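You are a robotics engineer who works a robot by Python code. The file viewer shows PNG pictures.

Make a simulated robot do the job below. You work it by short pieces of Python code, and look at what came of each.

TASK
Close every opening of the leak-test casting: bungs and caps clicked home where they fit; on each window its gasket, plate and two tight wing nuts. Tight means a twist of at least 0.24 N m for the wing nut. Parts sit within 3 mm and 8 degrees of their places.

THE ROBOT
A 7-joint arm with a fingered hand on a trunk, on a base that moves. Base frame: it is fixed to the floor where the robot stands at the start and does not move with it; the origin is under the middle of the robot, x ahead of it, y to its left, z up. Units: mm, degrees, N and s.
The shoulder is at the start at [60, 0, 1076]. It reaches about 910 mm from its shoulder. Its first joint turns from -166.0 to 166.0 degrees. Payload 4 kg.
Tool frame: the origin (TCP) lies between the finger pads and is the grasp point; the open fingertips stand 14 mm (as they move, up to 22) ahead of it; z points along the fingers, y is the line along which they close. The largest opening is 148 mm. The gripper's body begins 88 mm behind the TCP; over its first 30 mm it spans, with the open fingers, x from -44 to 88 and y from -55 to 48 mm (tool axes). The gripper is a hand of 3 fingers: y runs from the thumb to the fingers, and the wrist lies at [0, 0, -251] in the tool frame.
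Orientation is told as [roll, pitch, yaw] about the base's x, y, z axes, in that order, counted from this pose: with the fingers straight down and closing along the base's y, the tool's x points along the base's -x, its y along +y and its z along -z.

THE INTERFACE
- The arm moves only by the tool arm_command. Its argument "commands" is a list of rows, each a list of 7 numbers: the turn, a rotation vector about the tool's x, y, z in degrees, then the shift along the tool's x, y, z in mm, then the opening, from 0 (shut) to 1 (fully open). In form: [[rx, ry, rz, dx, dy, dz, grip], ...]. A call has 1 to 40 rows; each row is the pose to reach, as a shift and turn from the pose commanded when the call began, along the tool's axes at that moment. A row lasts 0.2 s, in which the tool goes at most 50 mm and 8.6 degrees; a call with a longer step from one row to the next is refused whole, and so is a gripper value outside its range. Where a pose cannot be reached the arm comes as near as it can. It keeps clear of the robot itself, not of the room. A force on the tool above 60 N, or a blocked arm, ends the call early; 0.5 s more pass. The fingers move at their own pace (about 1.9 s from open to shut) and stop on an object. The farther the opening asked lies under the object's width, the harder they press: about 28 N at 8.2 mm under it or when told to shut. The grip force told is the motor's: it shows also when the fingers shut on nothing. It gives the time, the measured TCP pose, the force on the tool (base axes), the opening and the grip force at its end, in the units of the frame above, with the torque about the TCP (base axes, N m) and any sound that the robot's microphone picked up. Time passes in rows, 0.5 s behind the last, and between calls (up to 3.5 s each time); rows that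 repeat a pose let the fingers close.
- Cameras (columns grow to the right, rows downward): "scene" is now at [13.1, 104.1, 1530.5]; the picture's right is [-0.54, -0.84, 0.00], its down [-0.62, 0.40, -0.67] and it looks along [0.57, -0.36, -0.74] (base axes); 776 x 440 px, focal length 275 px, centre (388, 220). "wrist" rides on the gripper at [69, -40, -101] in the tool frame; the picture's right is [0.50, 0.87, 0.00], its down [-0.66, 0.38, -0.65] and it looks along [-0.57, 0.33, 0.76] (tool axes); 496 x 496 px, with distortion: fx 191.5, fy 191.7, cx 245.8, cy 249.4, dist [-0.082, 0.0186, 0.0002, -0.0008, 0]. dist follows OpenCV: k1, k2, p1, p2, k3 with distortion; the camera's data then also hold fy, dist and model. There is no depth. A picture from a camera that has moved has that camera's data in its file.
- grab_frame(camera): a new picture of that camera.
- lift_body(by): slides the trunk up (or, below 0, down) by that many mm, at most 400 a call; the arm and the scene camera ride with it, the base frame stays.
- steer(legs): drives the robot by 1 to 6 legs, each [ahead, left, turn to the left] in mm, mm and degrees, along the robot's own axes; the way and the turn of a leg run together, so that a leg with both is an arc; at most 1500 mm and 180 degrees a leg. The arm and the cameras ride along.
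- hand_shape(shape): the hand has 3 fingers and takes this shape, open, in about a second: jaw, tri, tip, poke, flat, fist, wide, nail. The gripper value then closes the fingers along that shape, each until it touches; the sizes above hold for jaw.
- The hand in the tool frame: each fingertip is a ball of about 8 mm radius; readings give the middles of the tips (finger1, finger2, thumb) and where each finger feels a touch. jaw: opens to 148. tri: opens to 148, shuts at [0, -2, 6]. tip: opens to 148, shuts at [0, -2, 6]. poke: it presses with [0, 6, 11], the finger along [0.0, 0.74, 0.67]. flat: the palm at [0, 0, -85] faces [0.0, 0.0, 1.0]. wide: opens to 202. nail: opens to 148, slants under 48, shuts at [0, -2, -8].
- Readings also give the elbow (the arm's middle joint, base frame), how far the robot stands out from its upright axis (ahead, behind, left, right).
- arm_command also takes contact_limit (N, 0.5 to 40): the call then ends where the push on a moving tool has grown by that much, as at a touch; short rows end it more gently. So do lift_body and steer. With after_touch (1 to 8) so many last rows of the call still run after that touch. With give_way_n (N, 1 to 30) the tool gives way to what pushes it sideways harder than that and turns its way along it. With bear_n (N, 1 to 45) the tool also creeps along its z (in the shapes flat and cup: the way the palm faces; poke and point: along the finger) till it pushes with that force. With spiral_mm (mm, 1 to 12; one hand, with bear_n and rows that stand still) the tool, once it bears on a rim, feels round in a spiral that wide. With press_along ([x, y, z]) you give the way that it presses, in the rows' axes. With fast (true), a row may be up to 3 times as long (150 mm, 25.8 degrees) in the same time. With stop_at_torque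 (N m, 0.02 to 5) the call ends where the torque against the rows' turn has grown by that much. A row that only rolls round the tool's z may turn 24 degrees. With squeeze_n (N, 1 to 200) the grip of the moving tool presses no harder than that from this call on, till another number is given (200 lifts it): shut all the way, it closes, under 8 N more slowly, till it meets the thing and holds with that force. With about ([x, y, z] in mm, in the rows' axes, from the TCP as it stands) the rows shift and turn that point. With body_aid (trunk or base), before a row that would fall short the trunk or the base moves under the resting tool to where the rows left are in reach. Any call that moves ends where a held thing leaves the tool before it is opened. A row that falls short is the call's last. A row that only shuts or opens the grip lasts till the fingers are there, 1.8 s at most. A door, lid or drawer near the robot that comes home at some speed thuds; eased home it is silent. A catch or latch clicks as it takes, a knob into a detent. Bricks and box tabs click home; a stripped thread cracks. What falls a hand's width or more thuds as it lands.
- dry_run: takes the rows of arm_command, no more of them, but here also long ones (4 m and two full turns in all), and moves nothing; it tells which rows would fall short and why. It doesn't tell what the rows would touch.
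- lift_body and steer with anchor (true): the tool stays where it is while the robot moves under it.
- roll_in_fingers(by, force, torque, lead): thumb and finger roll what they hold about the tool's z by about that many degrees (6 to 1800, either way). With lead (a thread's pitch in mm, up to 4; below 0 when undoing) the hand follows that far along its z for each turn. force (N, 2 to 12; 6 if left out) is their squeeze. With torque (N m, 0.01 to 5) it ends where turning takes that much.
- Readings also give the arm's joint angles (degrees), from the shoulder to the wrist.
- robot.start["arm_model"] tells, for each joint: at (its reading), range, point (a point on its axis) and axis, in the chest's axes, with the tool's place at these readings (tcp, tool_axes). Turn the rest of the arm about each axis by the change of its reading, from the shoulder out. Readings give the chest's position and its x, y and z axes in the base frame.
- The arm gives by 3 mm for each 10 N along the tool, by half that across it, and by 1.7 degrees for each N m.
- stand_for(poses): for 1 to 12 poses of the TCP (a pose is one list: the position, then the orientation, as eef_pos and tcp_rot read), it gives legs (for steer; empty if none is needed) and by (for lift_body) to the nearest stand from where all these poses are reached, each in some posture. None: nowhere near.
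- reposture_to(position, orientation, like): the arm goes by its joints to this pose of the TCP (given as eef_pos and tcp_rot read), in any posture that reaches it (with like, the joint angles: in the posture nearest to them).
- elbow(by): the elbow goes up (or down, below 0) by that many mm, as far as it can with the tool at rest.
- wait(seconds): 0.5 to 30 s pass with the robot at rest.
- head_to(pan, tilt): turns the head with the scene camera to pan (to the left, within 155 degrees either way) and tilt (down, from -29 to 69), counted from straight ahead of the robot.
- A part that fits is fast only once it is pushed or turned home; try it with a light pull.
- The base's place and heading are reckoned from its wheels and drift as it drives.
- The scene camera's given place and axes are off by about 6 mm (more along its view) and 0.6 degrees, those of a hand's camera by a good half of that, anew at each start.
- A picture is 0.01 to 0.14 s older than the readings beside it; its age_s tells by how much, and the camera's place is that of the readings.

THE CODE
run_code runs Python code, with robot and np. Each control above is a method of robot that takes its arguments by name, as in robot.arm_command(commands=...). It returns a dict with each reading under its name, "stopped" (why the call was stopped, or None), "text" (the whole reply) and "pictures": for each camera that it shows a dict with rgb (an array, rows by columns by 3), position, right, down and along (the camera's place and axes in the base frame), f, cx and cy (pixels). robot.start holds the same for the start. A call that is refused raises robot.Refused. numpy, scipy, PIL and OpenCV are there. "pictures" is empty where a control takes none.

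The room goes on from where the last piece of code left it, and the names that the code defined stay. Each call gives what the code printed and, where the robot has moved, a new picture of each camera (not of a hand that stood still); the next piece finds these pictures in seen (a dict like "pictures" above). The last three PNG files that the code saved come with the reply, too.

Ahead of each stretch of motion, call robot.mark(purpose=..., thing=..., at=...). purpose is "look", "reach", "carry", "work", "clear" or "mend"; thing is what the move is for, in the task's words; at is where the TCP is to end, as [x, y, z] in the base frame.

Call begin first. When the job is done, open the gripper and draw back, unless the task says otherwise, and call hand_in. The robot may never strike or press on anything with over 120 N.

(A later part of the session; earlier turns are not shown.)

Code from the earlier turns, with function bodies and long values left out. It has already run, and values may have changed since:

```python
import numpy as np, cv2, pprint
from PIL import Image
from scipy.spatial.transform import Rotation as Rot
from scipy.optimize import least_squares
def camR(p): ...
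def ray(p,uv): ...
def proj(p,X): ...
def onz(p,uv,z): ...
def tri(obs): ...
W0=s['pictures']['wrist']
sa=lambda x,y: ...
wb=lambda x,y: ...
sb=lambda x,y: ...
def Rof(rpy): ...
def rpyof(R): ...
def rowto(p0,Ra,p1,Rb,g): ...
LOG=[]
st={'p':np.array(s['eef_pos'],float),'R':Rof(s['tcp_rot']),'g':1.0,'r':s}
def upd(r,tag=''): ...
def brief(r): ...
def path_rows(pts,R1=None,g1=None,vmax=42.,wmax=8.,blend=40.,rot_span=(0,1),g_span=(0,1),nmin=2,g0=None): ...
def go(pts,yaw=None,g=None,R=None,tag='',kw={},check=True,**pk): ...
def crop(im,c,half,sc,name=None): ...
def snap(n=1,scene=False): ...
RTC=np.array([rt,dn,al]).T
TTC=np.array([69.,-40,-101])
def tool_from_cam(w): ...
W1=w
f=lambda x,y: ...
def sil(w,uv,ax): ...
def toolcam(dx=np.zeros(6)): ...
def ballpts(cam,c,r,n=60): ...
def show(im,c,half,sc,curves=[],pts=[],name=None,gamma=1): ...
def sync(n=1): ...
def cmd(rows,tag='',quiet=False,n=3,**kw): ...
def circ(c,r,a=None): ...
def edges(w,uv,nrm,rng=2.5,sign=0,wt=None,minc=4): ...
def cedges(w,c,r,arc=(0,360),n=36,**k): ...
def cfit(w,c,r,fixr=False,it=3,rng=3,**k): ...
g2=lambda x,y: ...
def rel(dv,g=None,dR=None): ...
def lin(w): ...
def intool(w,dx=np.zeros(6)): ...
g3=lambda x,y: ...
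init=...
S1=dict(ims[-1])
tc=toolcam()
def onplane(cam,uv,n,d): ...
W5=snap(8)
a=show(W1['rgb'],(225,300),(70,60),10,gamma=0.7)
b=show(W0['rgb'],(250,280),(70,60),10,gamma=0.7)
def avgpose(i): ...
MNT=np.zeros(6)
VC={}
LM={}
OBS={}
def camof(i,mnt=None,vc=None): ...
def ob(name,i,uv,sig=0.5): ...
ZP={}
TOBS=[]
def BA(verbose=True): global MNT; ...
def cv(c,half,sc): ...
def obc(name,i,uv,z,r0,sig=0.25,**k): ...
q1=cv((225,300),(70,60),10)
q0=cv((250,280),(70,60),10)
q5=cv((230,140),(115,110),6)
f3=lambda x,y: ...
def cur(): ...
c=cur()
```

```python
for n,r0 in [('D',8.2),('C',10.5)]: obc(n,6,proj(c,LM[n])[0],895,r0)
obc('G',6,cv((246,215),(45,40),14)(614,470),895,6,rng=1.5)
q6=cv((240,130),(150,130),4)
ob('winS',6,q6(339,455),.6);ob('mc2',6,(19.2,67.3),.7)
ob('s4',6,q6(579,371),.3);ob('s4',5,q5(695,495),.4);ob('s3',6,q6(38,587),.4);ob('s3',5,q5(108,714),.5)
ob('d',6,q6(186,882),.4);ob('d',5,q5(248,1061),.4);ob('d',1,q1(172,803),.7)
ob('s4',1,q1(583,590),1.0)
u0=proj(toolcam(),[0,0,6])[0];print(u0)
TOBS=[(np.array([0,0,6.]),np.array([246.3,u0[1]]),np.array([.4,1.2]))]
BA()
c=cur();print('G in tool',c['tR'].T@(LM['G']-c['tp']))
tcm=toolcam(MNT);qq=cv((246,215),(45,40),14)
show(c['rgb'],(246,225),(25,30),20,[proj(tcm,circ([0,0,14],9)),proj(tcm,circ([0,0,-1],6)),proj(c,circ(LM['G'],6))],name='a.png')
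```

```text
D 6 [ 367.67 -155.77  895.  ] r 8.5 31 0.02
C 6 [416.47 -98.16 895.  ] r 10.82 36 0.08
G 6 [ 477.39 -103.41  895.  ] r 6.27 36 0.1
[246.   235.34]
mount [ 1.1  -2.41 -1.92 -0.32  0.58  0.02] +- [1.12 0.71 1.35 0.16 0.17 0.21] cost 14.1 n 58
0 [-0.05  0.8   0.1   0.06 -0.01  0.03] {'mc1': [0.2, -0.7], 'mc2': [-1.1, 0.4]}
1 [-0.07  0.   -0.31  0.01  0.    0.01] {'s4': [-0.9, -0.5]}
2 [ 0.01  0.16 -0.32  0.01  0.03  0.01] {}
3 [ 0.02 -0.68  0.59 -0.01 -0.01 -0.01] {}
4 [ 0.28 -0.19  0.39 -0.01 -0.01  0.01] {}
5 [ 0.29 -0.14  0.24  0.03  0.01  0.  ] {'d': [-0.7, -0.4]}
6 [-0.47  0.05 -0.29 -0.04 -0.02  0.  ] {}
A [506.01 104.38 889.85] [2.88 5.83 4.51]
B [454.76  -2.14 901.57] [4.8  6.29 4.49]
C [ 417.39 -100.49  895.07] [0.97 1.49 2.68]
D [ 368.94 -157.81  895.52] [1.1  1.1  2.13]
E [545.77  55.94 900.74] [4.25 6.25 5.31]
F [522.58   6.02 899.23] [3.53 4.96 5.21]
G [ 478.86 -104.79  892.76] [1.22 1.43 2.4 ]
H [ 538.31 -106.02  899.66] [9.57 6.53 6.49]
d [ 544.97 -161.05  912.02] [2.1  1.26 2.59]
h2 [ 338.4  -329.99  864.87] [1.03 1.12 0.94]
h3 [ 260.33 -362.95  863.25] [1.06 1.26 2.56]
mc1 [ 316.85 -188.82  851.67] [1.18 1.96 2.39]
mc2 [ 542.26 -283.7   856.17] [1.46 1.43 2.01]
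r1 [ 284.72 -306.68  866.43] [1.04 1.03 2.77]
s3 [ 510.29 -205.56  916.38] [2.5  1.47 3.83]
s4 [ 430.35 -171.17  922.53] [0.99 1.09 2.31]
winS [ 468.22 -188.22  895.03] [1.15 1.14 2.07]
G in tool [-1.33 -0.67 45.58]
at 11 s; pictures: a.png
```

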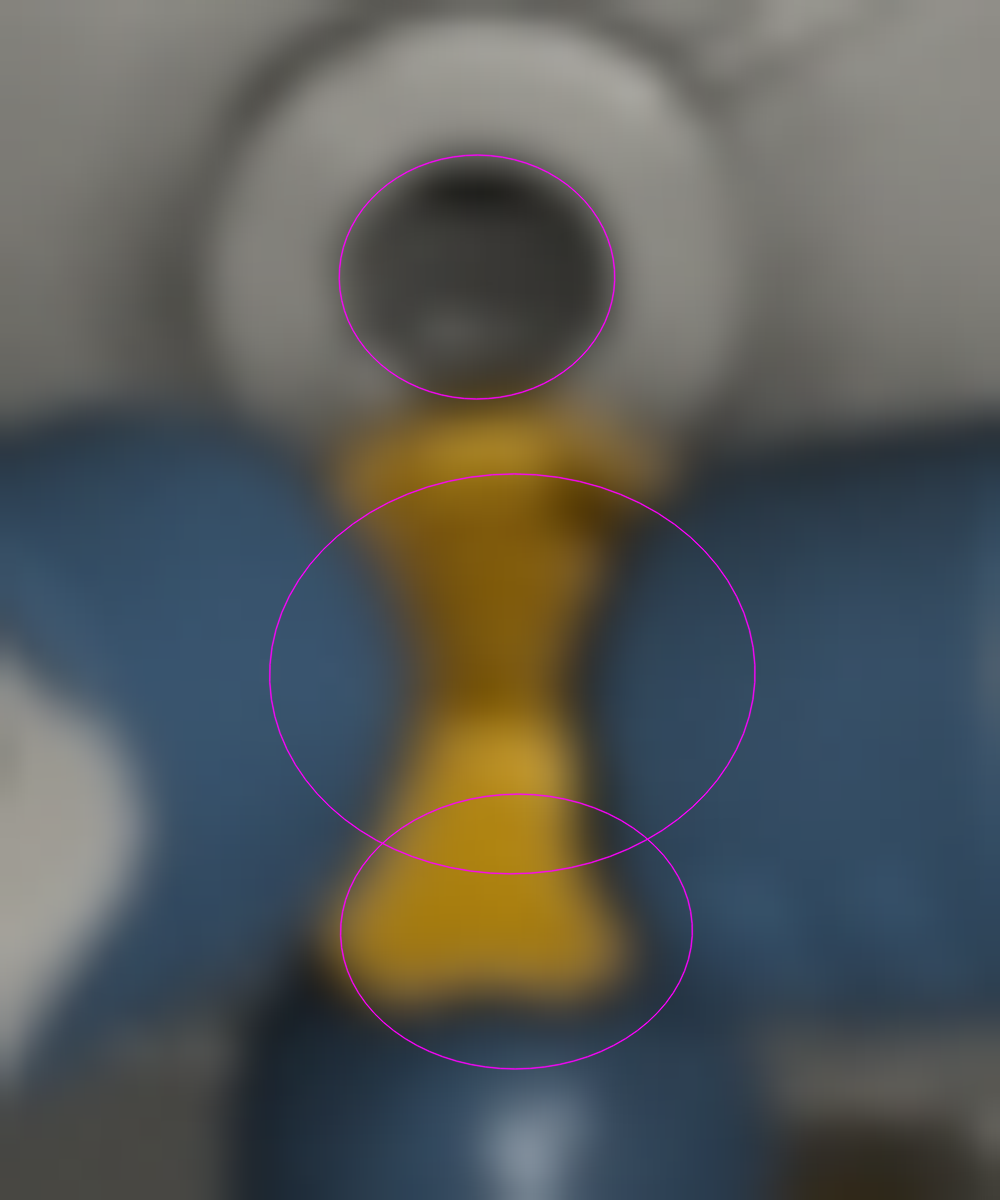

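```python
r=cmd([[0,0,0,-0.8,0.1,4,0],[0,0,0,-1.5,0.2,9,0]],'mouth G')
robot.mark(purpose='work',thing='yellow bung',at=[478,-105,911])
r=cmd([[0,0,0,0,0,0,0]]*10,'press G',bear_n=20,spiral_mm=4)
a=show(LOG[-2]['w']['rgb'],(246,225),(35,40),10);b=show(LOG[-1]['w']['rgb'],(246,225),(35,40),10)
Image.fromarray(np.hstack([a,b])).save('a.png')
```

```text
#7 t=11.6 eef_pos=[480.2, -102.6, 930.7] tcp_rot=[0.3, -0.3, 20.2] wrist_force=[0.7, -0.3, -0.3] torque=[-0.05, 0.01, 0.0] opening=22.5 gripper_force=27.8 | stopped: None
    fingertips: [[9.0, 6.4, 1.0], [-8.7, 4.9, 0.9], [-0.3, -12.8, 2.9]]
    touch: [[5.8, 3.9, 1.6], [-3.8, 1.9, 1.6], [1.1, -8.0, 2.0]]
    joint angles: [-122.5, -35.8, -123.0, 108.5, -36.0, 55.7, -94.3]
    joints allow a turn about the tool's z of: [280.0, -100.0]
    cam-tcp [ 479.3  -102.67  930.11] [ 0.23 -0.21 20.15]
#8 t=18.1 eef_pos=[478.0, -106.4, 912.8] tcp_rot=[-0.4, 0.7, 20.3] wrist_force=[-2.0, 1.5, 4.7] torque=[-0.04, 0.02, -0.02] opening=21.8 gripper_force=27.8 | stopped: stopped in row 10: it sank and bears again, or is held from two sides; the commanded pose is now the measured one
    mean force: [-0.49, -0.06, 5.55]
    fingertips: [[10.6, 5.5, 1.3], [-8.7, 4.9, 0.9], [-0.3, -11.5, 2.1]]
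    touch: [[5.7, 3.9, 1.4], [-4.1, 3.1, 1.4], [1.1, -6.5, 2.5]]
    joint angles: [-123.8, -37.9, -124.2, 109.0, -39.3, 55.1, -91.8]
    joints allow a turn about the tool's z of: [270.0, -100.0]
    the tool went since the first touch: [-1.2, -2.2, -10.5]
    heard: snap
    stopped in row 10: it sank and bears again, or is held from two sides; the commanded pose is now the measured one
    cam-tcp [ 478.68 -104.35  912.3 ] [-0.43  0.75 20.27]
at 18 s; pictures: scene, wrist, a.png
```

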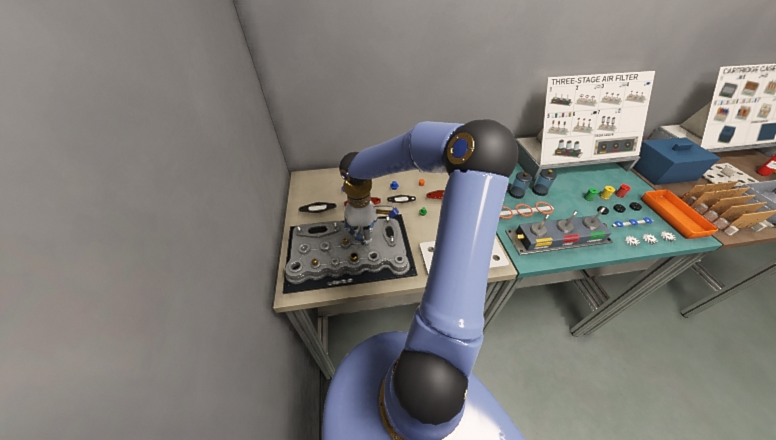

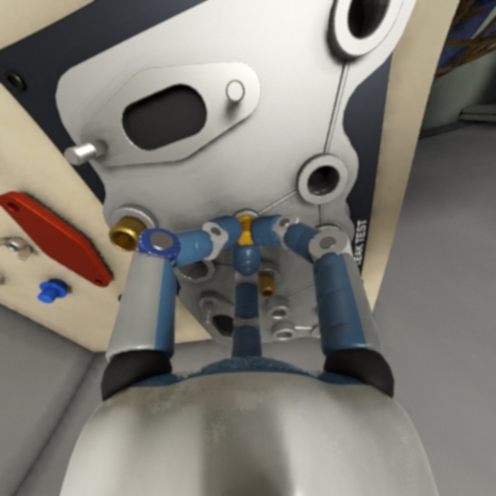

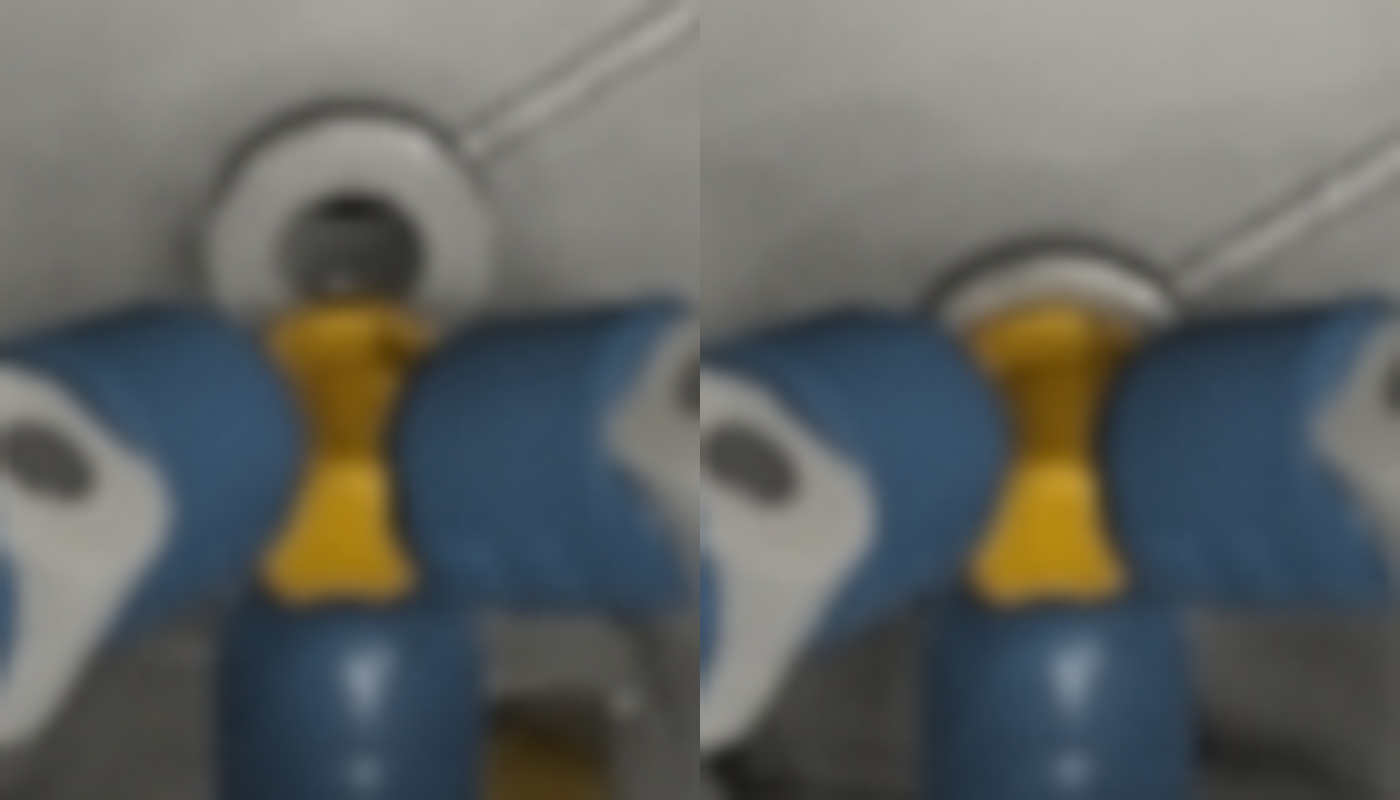

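```python
r=cmd([[0,0,0,0,0,-1.3,0],[0,0,0,0,0,-2.6,0],[0,0,0,0,0,-2.6,0]],'pull G')
a=show(LOG[-2]['w']['rgb'],(246,225),(35,40),10);b=show(LOG[-1]['w']['rgb'],(246,225),(35,40),10)
Image.fromarray(np.hstack([a,b])).save('a.png')
```

```text
#9 t=18.8 eef_pos=[477.8, -106.3, 913.3] tcp_rot=[-0.3, 0.9, 20.2] wrist_force=[-0.7, 0.3, -1.4] torque=[-0.03, 0.01, 0.01] opening=21.6 gripper_force=27.9 | stopped: None
    fingertips: [[10.6, 5.5, 1.3], [-7.7, 4.8, 2.0], [-0.8, -12.2, 3.1]]
    touch: [[5.8, 3.8, 2.2], [-4.4, 2.8, 2.0], [1.5, -7.5, 1.5]]
    joint angles: [-123.6, -37.8, -124.0, 109.1, -39.2, 55.1, -91.8]
    joints allow a turn about the tool's z of: [270.0, -100.0]
    cam-tcp [ 478.42 -104.28  912.81] [-0.37  0.78 20.25]
at 19 s; pictures: scene, wrist, a.png
```

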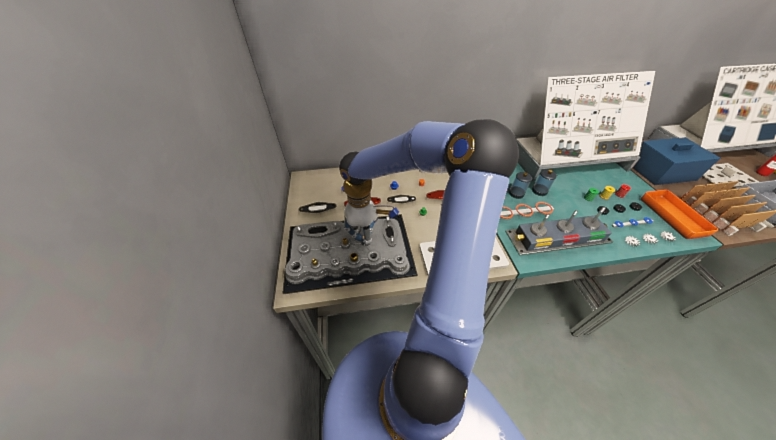

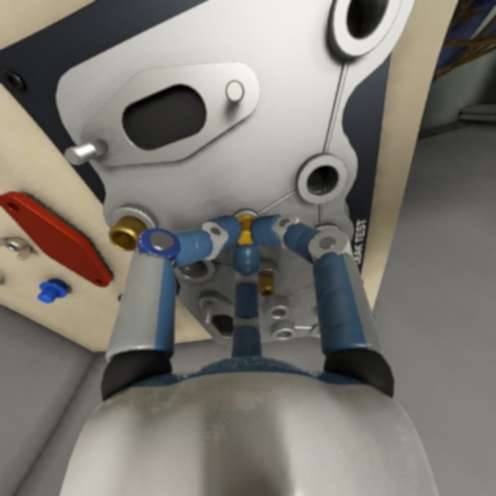

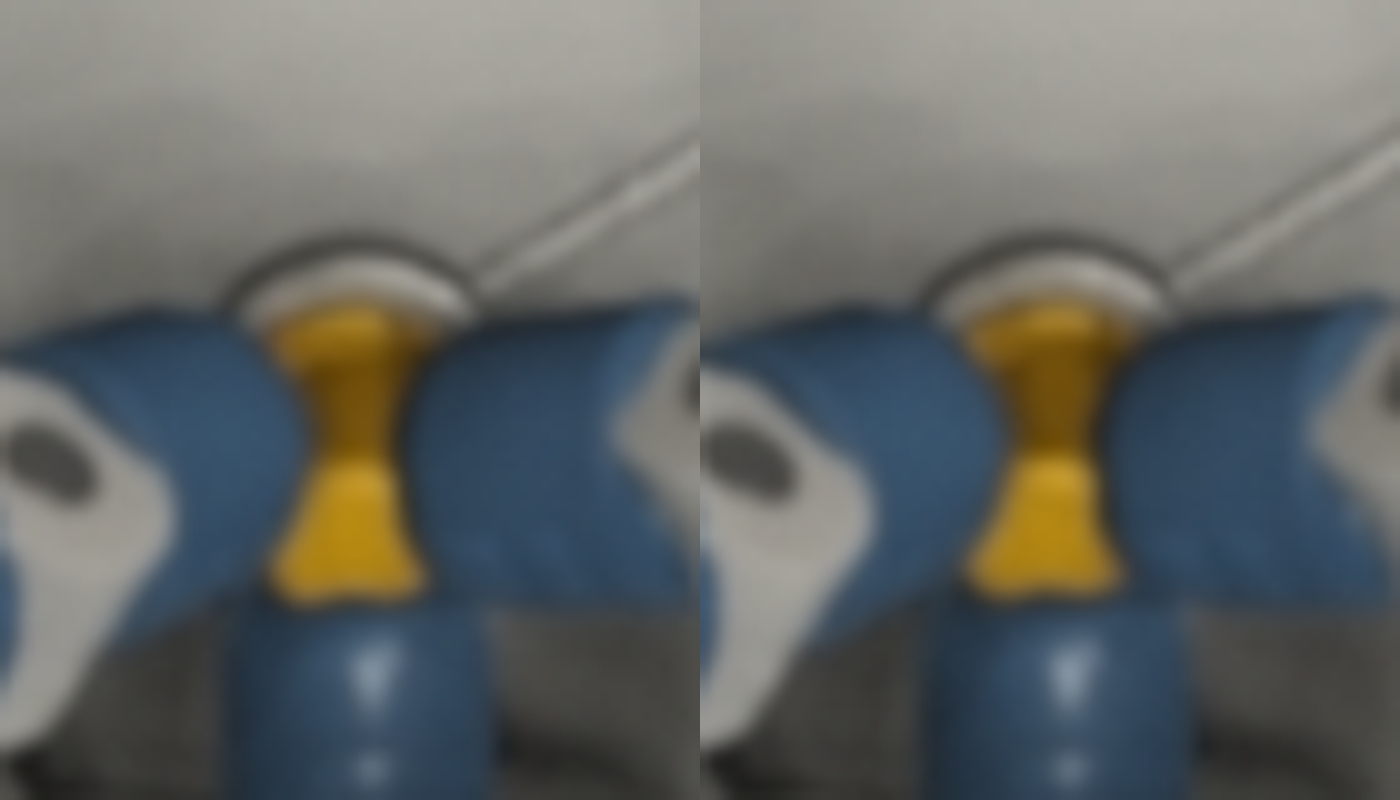

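```python
def clear(thing,gopen,up=45,tag=''):
    cur();p=st['p'];robot.mark(purpose='clear',thing=thing,at=[float(x) for x in p+[0,0,up]])
    rows=[[0,0,0,0,0,0,gopen]]+path_rows([p+[0,0,up]],None,gopen,g0=gopen,vmax=25)
    return cmd(rows,'clear '+tag)
def last(): return len(LOG)-1
r=clear('yellow bung',0.22,50,'G');iG=last()
robot.mark(purpose='reach',thing='yellow bung',at=[290.4,-442.2,881])
cur();p=st['p']
r=go([[p[0]-60,p[1]-110,975],[290.4,-442.2,950],[290.4,-442.2,907]],yaw=20,g=0.22,tag='pre y2',blend=70)
c=cur()
a=show(LOG[iG]['w']['rgb'],(246,205),(45,45),8);b=show(c['rgb'],(246,215),(45,45),8,[proj(c,circ([290.4,-442.2,868],9))])
Image.fromarray(np.hstack([a,b])).save('a.png')
```

```text
#10 t=20.7 eef_pos=[481.2, -104.2, 963.1] tcp_rot=[-0.3, 0.7, 20.2] wrist_force=[0.5, -0.2, -0.1] torque=[0.0, 0.0, -0.03] opening=32.6 gripper_force=0.0 | stopped: None
    fingertips: [[19.9, 13.0, 5.7], [-19.5, 12.1, 5.9], [0.2, -23.5, 6.2]]
    joint angles: [-120.2, -34.3, -118.6, 105.8, -34.9, 61.7, -94.8]
    joints allow a turn about the tool's z of: [280.0, -100.0]
    cam-tcp [ 480.31 -103.64  961.69] [-0.3   0.76 20.16]
#11 t=23.9 eef_pos=[288.9, -445.2, 907.7] tcp_rot=[0.0, 0.3, 20.4] wrist_force=[0.1, 0.0, -0.5] torque=[0.02, 0.03, -0.03] opening=32.7 gripper_force=0.1 | stopped: None
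    fingertips: [[19.9, 13.0, 5.7], [-19.5, 12.1, 5.9], [0.2, -23.5, 6.2]]
    joint angles: [-80.5, -48.8, -123.9, 93.1, -44.8, 63.2, -141.3]
    joints allow a turn about the tool's z of: [320.0, -40.0]
    cam-tcp [ 287.33 -443.73  907.18] [-0.04  0.32 20.39]
at 24 s; pictures: scene, wrist, a.png
```

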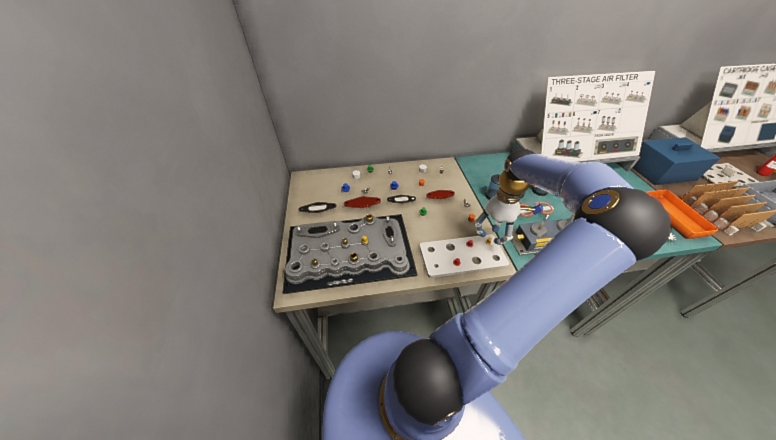

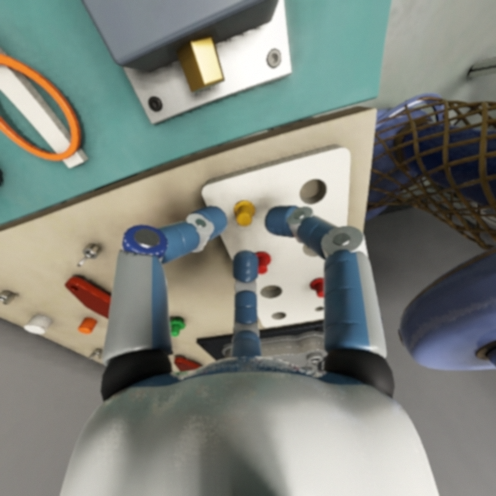

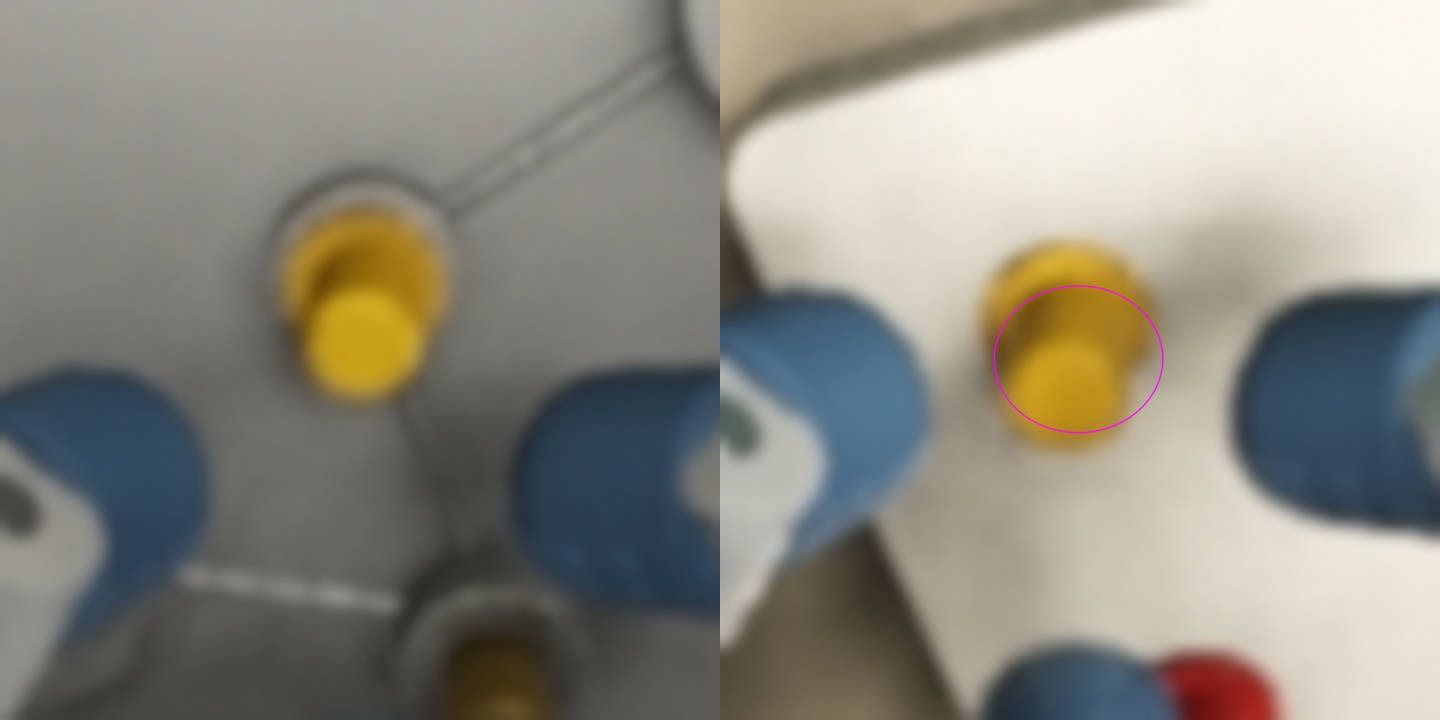

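```python
TIE=[]
import inspect
def BA(verbose=True,show_lm=True):
    global MNT
    names=sorted({n for n,i in OBS if sum(1 for m,j in OBS if m==n)>=2 or n in ZP});views=sorted({i for n,i in OBS if n in names})
    for n in names:
        if n not in LM:
            o=[(camof(i),OBS[(m,i)][0]) for m,i in OBS if m==n]
            LM[n]=tri(o)[0] if n not in ZP else onz(*o[-1],ZP[n][0])
    ni={n:k for k,n in enumerate(names)};nv=len(views);vi={i:k for k,i in enumerate(views)}
    keys=[k for k in OBS if k[0] in ni];I=np.array([vi[k[1]] for k in keys]);J=np.array([ni[k[0]] for k in keys])
    UVo=np.array([OBS[k][0] for k in keys]);SG=np.array([OBS[k][1] for k in keys])
    x0=np.r_[MNT,np.concatenate([VC.get(i,np.zeros(6)) for i in views]),np.concatenate([LM[n] for n in names])]
    base=[avgpose(i) for i in views];P0_=np.array([b[0] for b in base]);R0_=np.array([b[1] for b in base])
    K=dict({k:W1[k] for k in('f','fy','cx','cy','dist')},position=np.zeros(3),right=[1,0,0],down=[0,1,0],along=[0,0,1])
    SV=np.array([VSIG.get(i,[.8,.8,.8,.1,.1,.13]) for i in views])
    def res(x,split=False):
        m=x[:6];X=x[6+6*nv:].reshape(-1,3);Rm=RTC@Rot.from_rotvec(m[3:],degrees=True).as_matrix()
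        vc=x[6:6+6*nv].reshape(-1,6);R=Rot.from_rotvec(vc[:,3:],degrees=True).as_matrix()@R0_;P=P0_+vc[:,:3]
        T=np.einsum('nji,nj->ni',R[I],X[J]-P[I]);e=proj(K,(T-TTC-m[:3])@Rm)-UVo
        if split: return e
        e=e/SG[:,None];nn=np.linalg.norm(e,axis=1,keepdims=True)
        out=[(e*np.sqrt(8*(np.sqrt(1+nn**2/4)-1))/np.maximum(nn,1e-9)).ravel(),(vc/SV).ravel(),m/[2,2,2,.35,.35,.35],[(X[ni[n]][2]-z)/sg for n,(z,sg) in ZP.items() if n in ni]]
        tcm=toolcam(m);out+= [(proj(tcm,Pp)[0]-uv)/sg for Pp,uv,sg in TOBS]
        out+=[((R[vi[i]].T@(X[ni[n]]-P[vi[i]]))-xyz)/sg for n,i,xyz,sg in TIE if n in ni and i in vi]
        return np.concatenate(out)
    q=least_squares(res,x0,max_nfev=20);x=q.x;MNT=x[:6].copy()
    for k,i in enumerate(views): VC[i]=x[6+6*k:12+6*k].copy()
    sd=np.sqrt(np.diag(np.linalg.pinv(q.jac.T@q.jac)))
    for n in names: LM[n]=x[6+6*nv+3*ni[n]:][:3].copy()
    print('mount',MNT,'+-',sd[:6],'cost',round(q.cost,1),'n',len(q.fun)-len(x))
    if verbose:
        e=res(x,True);print('big residuals',{k:ee.round(1).tolist() for k,ee,sg in zip(keys,e,SG) if np.hypot(*ee)>2*sg})
        print('last views',{i:VC[i].round(2).tolist() for i in views[-3:]})
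    if show_lm:
        for n in (names if show_lm is True else show_lm): print(n,LM[n],sd[6+6*nv+3*ni[n]:][:3])
VSIG={}
RAD={'D':8.4,'C':10.7,'h2':14,'h3':14,'r1':11.15}
def auto(i,names,sig=0.25,rng=3,**k):
    w=camof(i);L=lin(w)
    for n in names:
        try:
            c,rr,e,res=cfit(L,LM[n],RAD[n],rng=rng,**k)
        except Exception as ex: print(n,i,'fail');continue
        ok=len(e)>=22 and abs(rr-RAD[n])<0.6 and res<0.2 and np.linalg.norm(c-LM[n])<4.5
        print(n,i,c-LM[n],'r',round(rr,2),len(e),round(res,2),'ok' if ok else 'REJECT')
        if ok: ob(n,i,proj(w,c)[0],sig)
auto(9,['C','D']);auto(10,['C','D']);auto(7,['C','D'])
for i in (7,9,10):
    w=camof(i);c_,rr,e,res=cfit(lin(w),LM['s4'],3.6,rng=2.5,sign=-1);print('s4',i,c_,rr,res);ob('s4',i,proj(w,c_)[0],.35)
obc('h4',11,(313,191),865,11.5);obc('h4',0,wb(275,224),865,11.5,sig=.4)
ZP['G']=(895.5,0.8);ZP['C']=(895.5,0.8);ZP['D']=(895.5,.8);ZP['h4']=(865.5,.8)
TIE=[('G',9,np.array([.6,-.8,17]),np.array([.5,.5,1.5]))]
BA(show_lm=['G','C','D','s4','s3','h2','h4','r1','B','F'])
c=camof(11);cc,rr,e,res=cfit(c,onz(c,cv((246,215),(45,45),8)(1069-720,312),867),9,arc=(130,330),wt=[.5,.5,-1],sign=-1);print(cc,rr,res,c['tR'].T@(cc-c['tp']))
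c10=camof(10);cg,rr,e,res=cfit(c10,LM['G']+[0,0,1.5],9,arc=(130,330),wt=[.5,.5,-1],sign=-1);print(cg,rr,res)
for z in (909,911,913,915): print(z,cfit(c10,onz(c10,cv((246,205),(45,45),8)(362,347),z),6,rng=1.5,wt=[.5,.5,0],sign=-1)[:2])
```

```text
C 9 [-0.35 -0.32  0.  ] r 10.69 36 0.15 ok
D 9 [-0.39 -0.09  0.  ] r 8.46 21 0.02 REJECT
C 10 [0.59 0.07 0.  ] r 10.77 36 0.07 ok
D 10 [0.71 0.44 0.  ] r 8.38 36 0.04 ok
C 7 [-0.33  0.78  0.  ] r 10.78 36 0.16 ok
D 7 [-0.44  0.82  0.  ] r 8.43 21 0.02 REJECT
s4 7 [ 430.21 -170.57  922.53] 2.861295041108651 0.036636008331083714
s4 9 [ 430.12 -171.42  922.53] 2.879085902512758 0.016680681497510896
s4 10 [ 431.02 -170.79  922.53] 2.7523079383764477 0.04671499915174904
h4 11 [ 235.33 -422.76  865.  ] r 11.14 36 0.05
h4 0 [ 235.46 -419.45  865.  ] r 11.23 36 0.08
mount [ 1.88 -2.83 -3.35 -0.29  0.54 -0.  ] +- [0.68 0.54 0.85 0.14 0.16 0.18] cost 18.5 n 80
big residuals {}
last views {9: [0.33, 0.3, -0.18, 0.0, -0.0, -0.01], 10: [-0.55, -0.26, 0.35, -0.0, 0.01, 0.01], 11: [0.26, 0.77, 0.45, 0.01, 0.0, -0.02]}
G [ 477.89 -106.05  895.37] [0.52 0.54 0.64]
C [ 416.82 -100.94  895.7 ] [0.62 0.68 0.74]
D [ 368.04 -158.39  895.71] [0.82 0.65 0.72]
s4 [ 429.9  -171.85  923.61] [0.6  0.64 1.76]
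s3 [ 509.96 -206.32  917.48] [2.32 1.17 3.56]
h2 [ 338.53 -330.98  865.06] [0.86 0.73 0.91]
h4 [ 235.05 -421.59  864.98] [0.86 0.93 0.73]
r1 [ 284.34 -307.48  866.86] [0.86 0.69 2.62]
B [453.87  -3.32 903.17] [4.72 6.19 4.21]
F [522.15   5.47 900.25] [3.41 4.81 5.02]
[ 289.2  -445.23  867.  ] 8.885884268419433 0.07474902700785524 [-0.47 -1.72 40.89]
[ 478.12 -106.08  896.87] 9.26289682966762 0.06009014113154265
909 (array([ 478.98, -105.21,  909.  ]), np.float64(6.434553221620847))
911 (array([ 478.35, -106.  ,  911.  ]), np.float64(6.353678659806532))
913 (array([ 477.73, -106.79,  913.  ]), np.float64(6.272803935896051))
915 (array([ 477.11, -107.58,  915.  ]), np.float64(6.191928913026918))
at 24 s; pictures: none, as the robot has not moved
```

```python
GC=np.array([0.2,-0.4])
def down_rows(d,g=None,g1=None,vmax=14):
    g=st['g'] if g is None else g; g1=g if g1 is None else g1
    d=np.array(d,float);n=max(2,int(np.ceil(np.linalg.norm(d)/vmax))+1);rows=[]
    for k in range(1,n+1):
        t=k/n;f_=t*(2-t)*0.6+0.4*t;fl=min(1,1.6*t)
        rows.append([0.,0.,0.,float(d[0]*fl),float(d[1]*fl),float(d[2]*f_),float(g+(g1-g)*t)])
    return rows
def T(X,c=None):
    c=cur() if c is None else c; return c['tR'].T@(np.array(X)-c['tp'])
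COL={'y':[.5,.5,-1],'r':[1,-.5,-.5],'g':[-.5,1,-.5],'b':[-.5,-.5,1],'o':[1,0,-1]}
def flange(X,r0,col,arc=(150,310),rng=4):
    c=cur();yw=rpyof(c['tR'])[2]-20
    cc,rr,e,res=cfit(c,X,r0,fixr=True,arc=(arc[0]+yw,arc[1]+yw),wt=COL[col],sign=-1,rng=rng,it=4)
    print('flange',cc,len(e),round(res,2),'tool',T(cc));return cc
X=cc.copy();t=T(X)
r=cmd(down_rows([t[0]-GC[0],t[1]-GC[1],t[2]+1.5-16]),'at y2')
X=flange(X,9.1,'y');c=cur()
show(c['rgb'],(246,225),(45,45),10,[proj(c,circ(X,9.1))],name='a.png')
t=T(X);d=[t[0]-GC[0],t[1]-GC[1],t[2]+1.5-16];print(d)
def grip(d,gmid,tag='grip',**kw):
    d=[float(x) for x in d]
    return cmd([[0,0,0,d[0],d[1],d[2],gmid],[0,0,0,d[0],d[1],d[2],0.0]],tag,**kw)
if np.linalg.norm(d)<5: r=grip(d,0.17)
show(LOG[-1]['w']['rgb'],(246,225),(45,45),10,name='b.png')
```

```text
#12 t=24.9 eef_pos=[292.5, -445.8, 882.7] tcp_rot=[0.0, 0.3, 20.3] wrist_force=[0.3, -0.1, -0.2] torque=[-0.01, 0.02, -0.01] opening=32.7 gripper_force=0.1 | stopped: None
    fingertips: [[19.9, 13.0, 5.7], [-19.5, 12.1, 5.9], [0.2, -23.5, 6.2]]
    joint angles: [-81.8, -51.5, -125.5, 93.3, -47.1, 60.9, -139.7]
    joints allow a turn about the tool's z of: [320.0, -40.0]
    cam-tcp [ 292.46 -444.83  882.34] [-0.06  0.35 20.33]
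flange [ 289.84 -445.06  867.  ] 36 0.12 tool [ 2.29  1.17 15.53]
[np.float64(2.093868460861112), np.float64(1.5652449245087419), np.float64(1.0322068135584885)]
#13 t=26.6 eef_pos=[288.4, -446.0, 882.1] tcp_rot=[0.0, 0.3, 20.3] wrist_force=[0.2, 0.4, -0.8] torque=[0.03, 0.02, 0.01] opening=8.6 gripper_force=19.3 | stopped: None
    fingertips: [[9.8, 5.9, 6.6], [-8.8, 6.9, 5.0], [0.1, -10.6, 5.3]]
    touch: [[6.5, 3.6, 6.3], [-4.7, 2.6, 6.1], [1.5, -6.8, 5.2]]
    joint angles: [-81.3, -51.2, -125.4, 94.0, -47.2, 60.6, -139.6]
    joints allow a turn about the tool's z of: [320.0, -40.0]
    cam-tcp [ 289.79 -443.49  881.48] [-0.01  0.34 20.28]
at 27 s; pictures: scene, wrist, a.png, b.png
```

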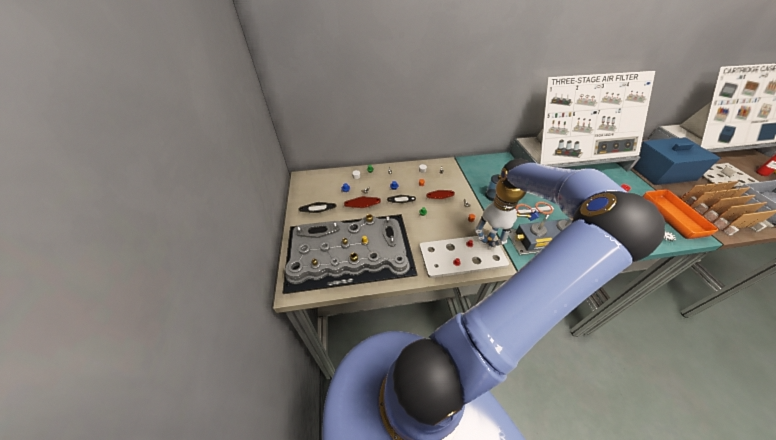

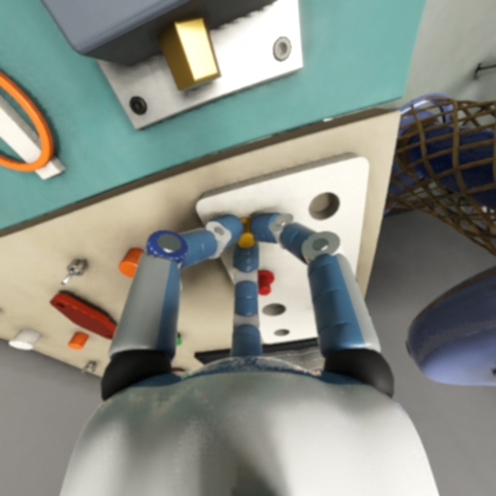

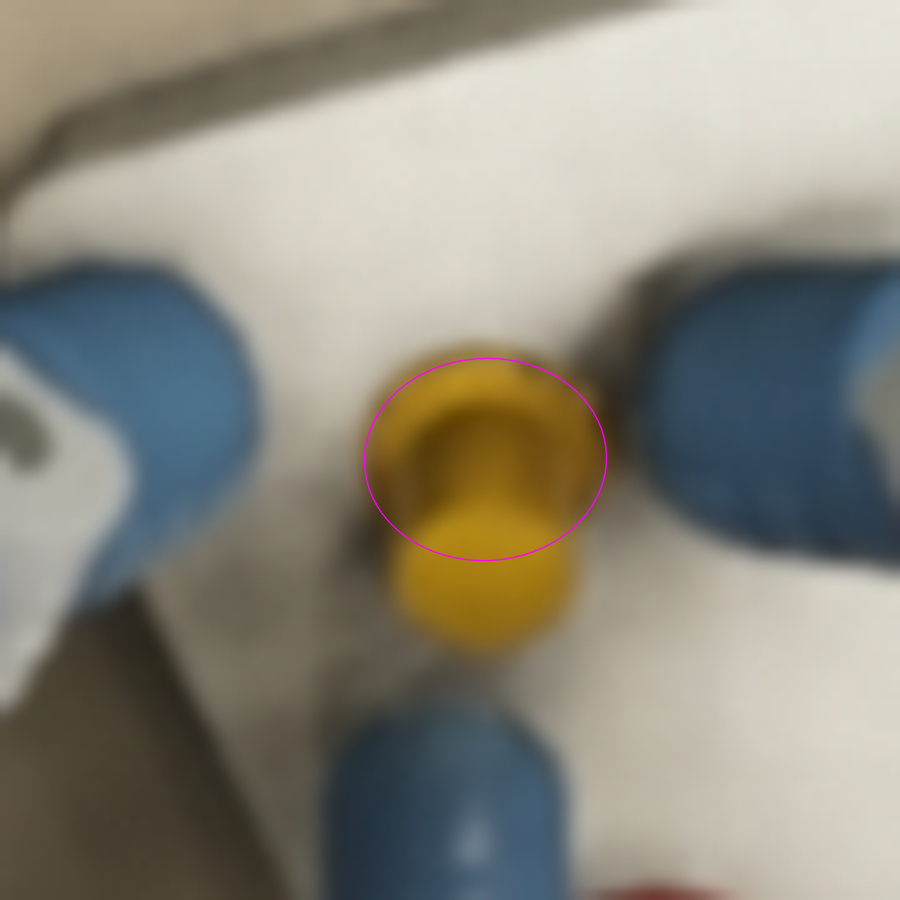

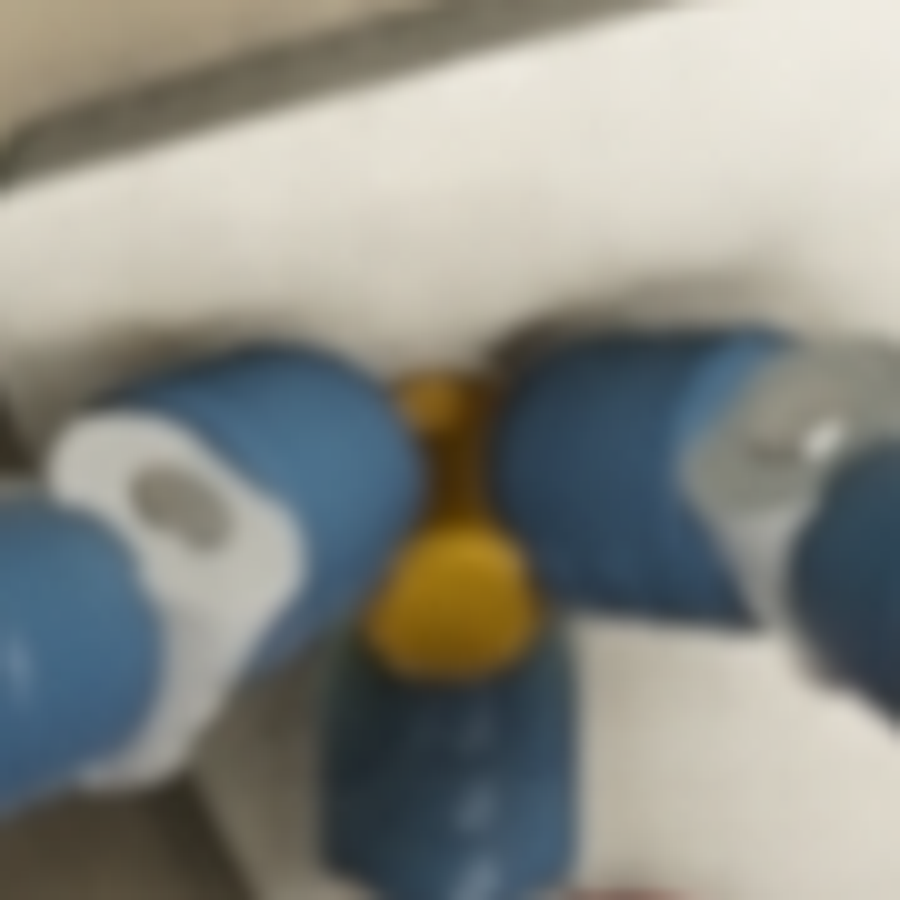

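```python
s1c=lambda x,y:np.array([278+(x+.5)/10-.5,205+(y+.5)/10-.5])
SP={'A':(176,610),'B':(568,560),'C':(955,507),'D':(1217,539),'E':(260,430),'F':(468,405),'G':(868,366),'H':(760,220),'mc1':(1396,703),'mc2':(1236,93),'mc3':(50,886),'winS':(1116,267),'winL':(398,250)}
so={k:s1c(*v) for k,v in SP.items()};so.update(h2=sa(952,535),h3=sa(1084,601),h4=sa(1181,589))
def scam(S,x):
    Rc=camR(S)@Rot.from_rotvec(x[3:],degrees=True).as_matrix();return dict(S,position=S['position']+x[:3],right=Rc[:,0],down=Rc[:,1],along=Rc[:,2])
kn=['C','D','G','h2','h3','h4','winS','mc1','mc2']
q=least_squares(lambda x:np.r_[((proj(scam(S1,x),[LM[k] for k in kn])-[so[k] for k in kn])/.4).ravel(),x/[4,4,4,.4,.4,.4]],np.zeros(6));print(q.x,q.fun.round(1))
SX=q.x;SC=scam(S1,SX)
EST={k:onz(SC,so[k],895.5) for k in ['A','B','E','F','H','winL']};print(EST)
print({k:onz(SC,so[k],856) for k in ['mc1','mc2','mc3']})
robot.mark(purpose='carry',thing='yellow bung',at=[float(EST['B'][0]),float(EST['B'][1]),912])
cur();p=st['p'];B=EST['B']
r=go([[p[0],p[1],985],[B[0],B[1],985],[B[0],B[1],940]],yaw=20,tag='pre B',blend=60,kw=dict(n=5))
c=cur()
show(c['rgb'],(246,215),(45,40),14,[proj(c,circ(B,6))],name='a.png')
show(c['rgb'],(246,170),(230,170),3,[proj(c,circ(X,8)) for X in list(EST.values())+[LM['C'],LM['G']]],name='b.png')
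```

```text
[-4.1   6.16 11.87  0.48  0.03 -0.5 ] [-0.7  0.7 -0.7  0.6 -0.9 -1.3  0.9 -0.4 -0.1  0.4  1.5 -0.8  0.1  0.4  0.3  0.7 -0.7 -0.5 -1.   1.5  3.   1.2  0.1 -1.2]
{'A': array([501.92,  98.34, 895.5 ]), 'B': array([459.49,  -0.63, 895.5 ]), 'E': array([548.93,  56.4 , 895.5 ]), 'F': array([525.22,   1.22, 895.5 ]), 'H': array([ 544.25, -105.34,  895.5 ]), 'winL': array([592.6 ,  -4.62, 895.5 ])}
{'mc1': array([ 315.84, -187.96,  856.  ]), 'mc2': array([ 541.64, -285.66,  856.  ]), 'mc3': array([464.52, 156.82, 856.  ])}
#14 t=30.5 eef_pos=[460.4, -0.9, 941.1] tcp_rot=[0.2, -0.1, 19.8] wrist_force=[0.2, -0.8, -0.6] torque=[0.04, 0.0, -0.01] opening=9.3 gripper_force=19.6 | stopped: None
    fingertips: [[10.9, 6.0, 4.9], [-8.8, 6.9, 5.0], [0.1, -10.6, 5.3]]
    touch: [[6.0, 3.1, 6.4], [-4.5, 2.7, 6.1], [0.9, -7.3, 5.0]]
    joint angles: [-129.5, -32.2, -116.9, 114.9, -35.3, 54.8, -79.1]
    joints allow a turn about the tool's z of: [270.0, -120.0]
    cam-tcp [461.01  -0.24 940.22] [ 0.12 -0.03 19.84]
at 30 s; pictures: scene, wrist, a.png, b.png
```

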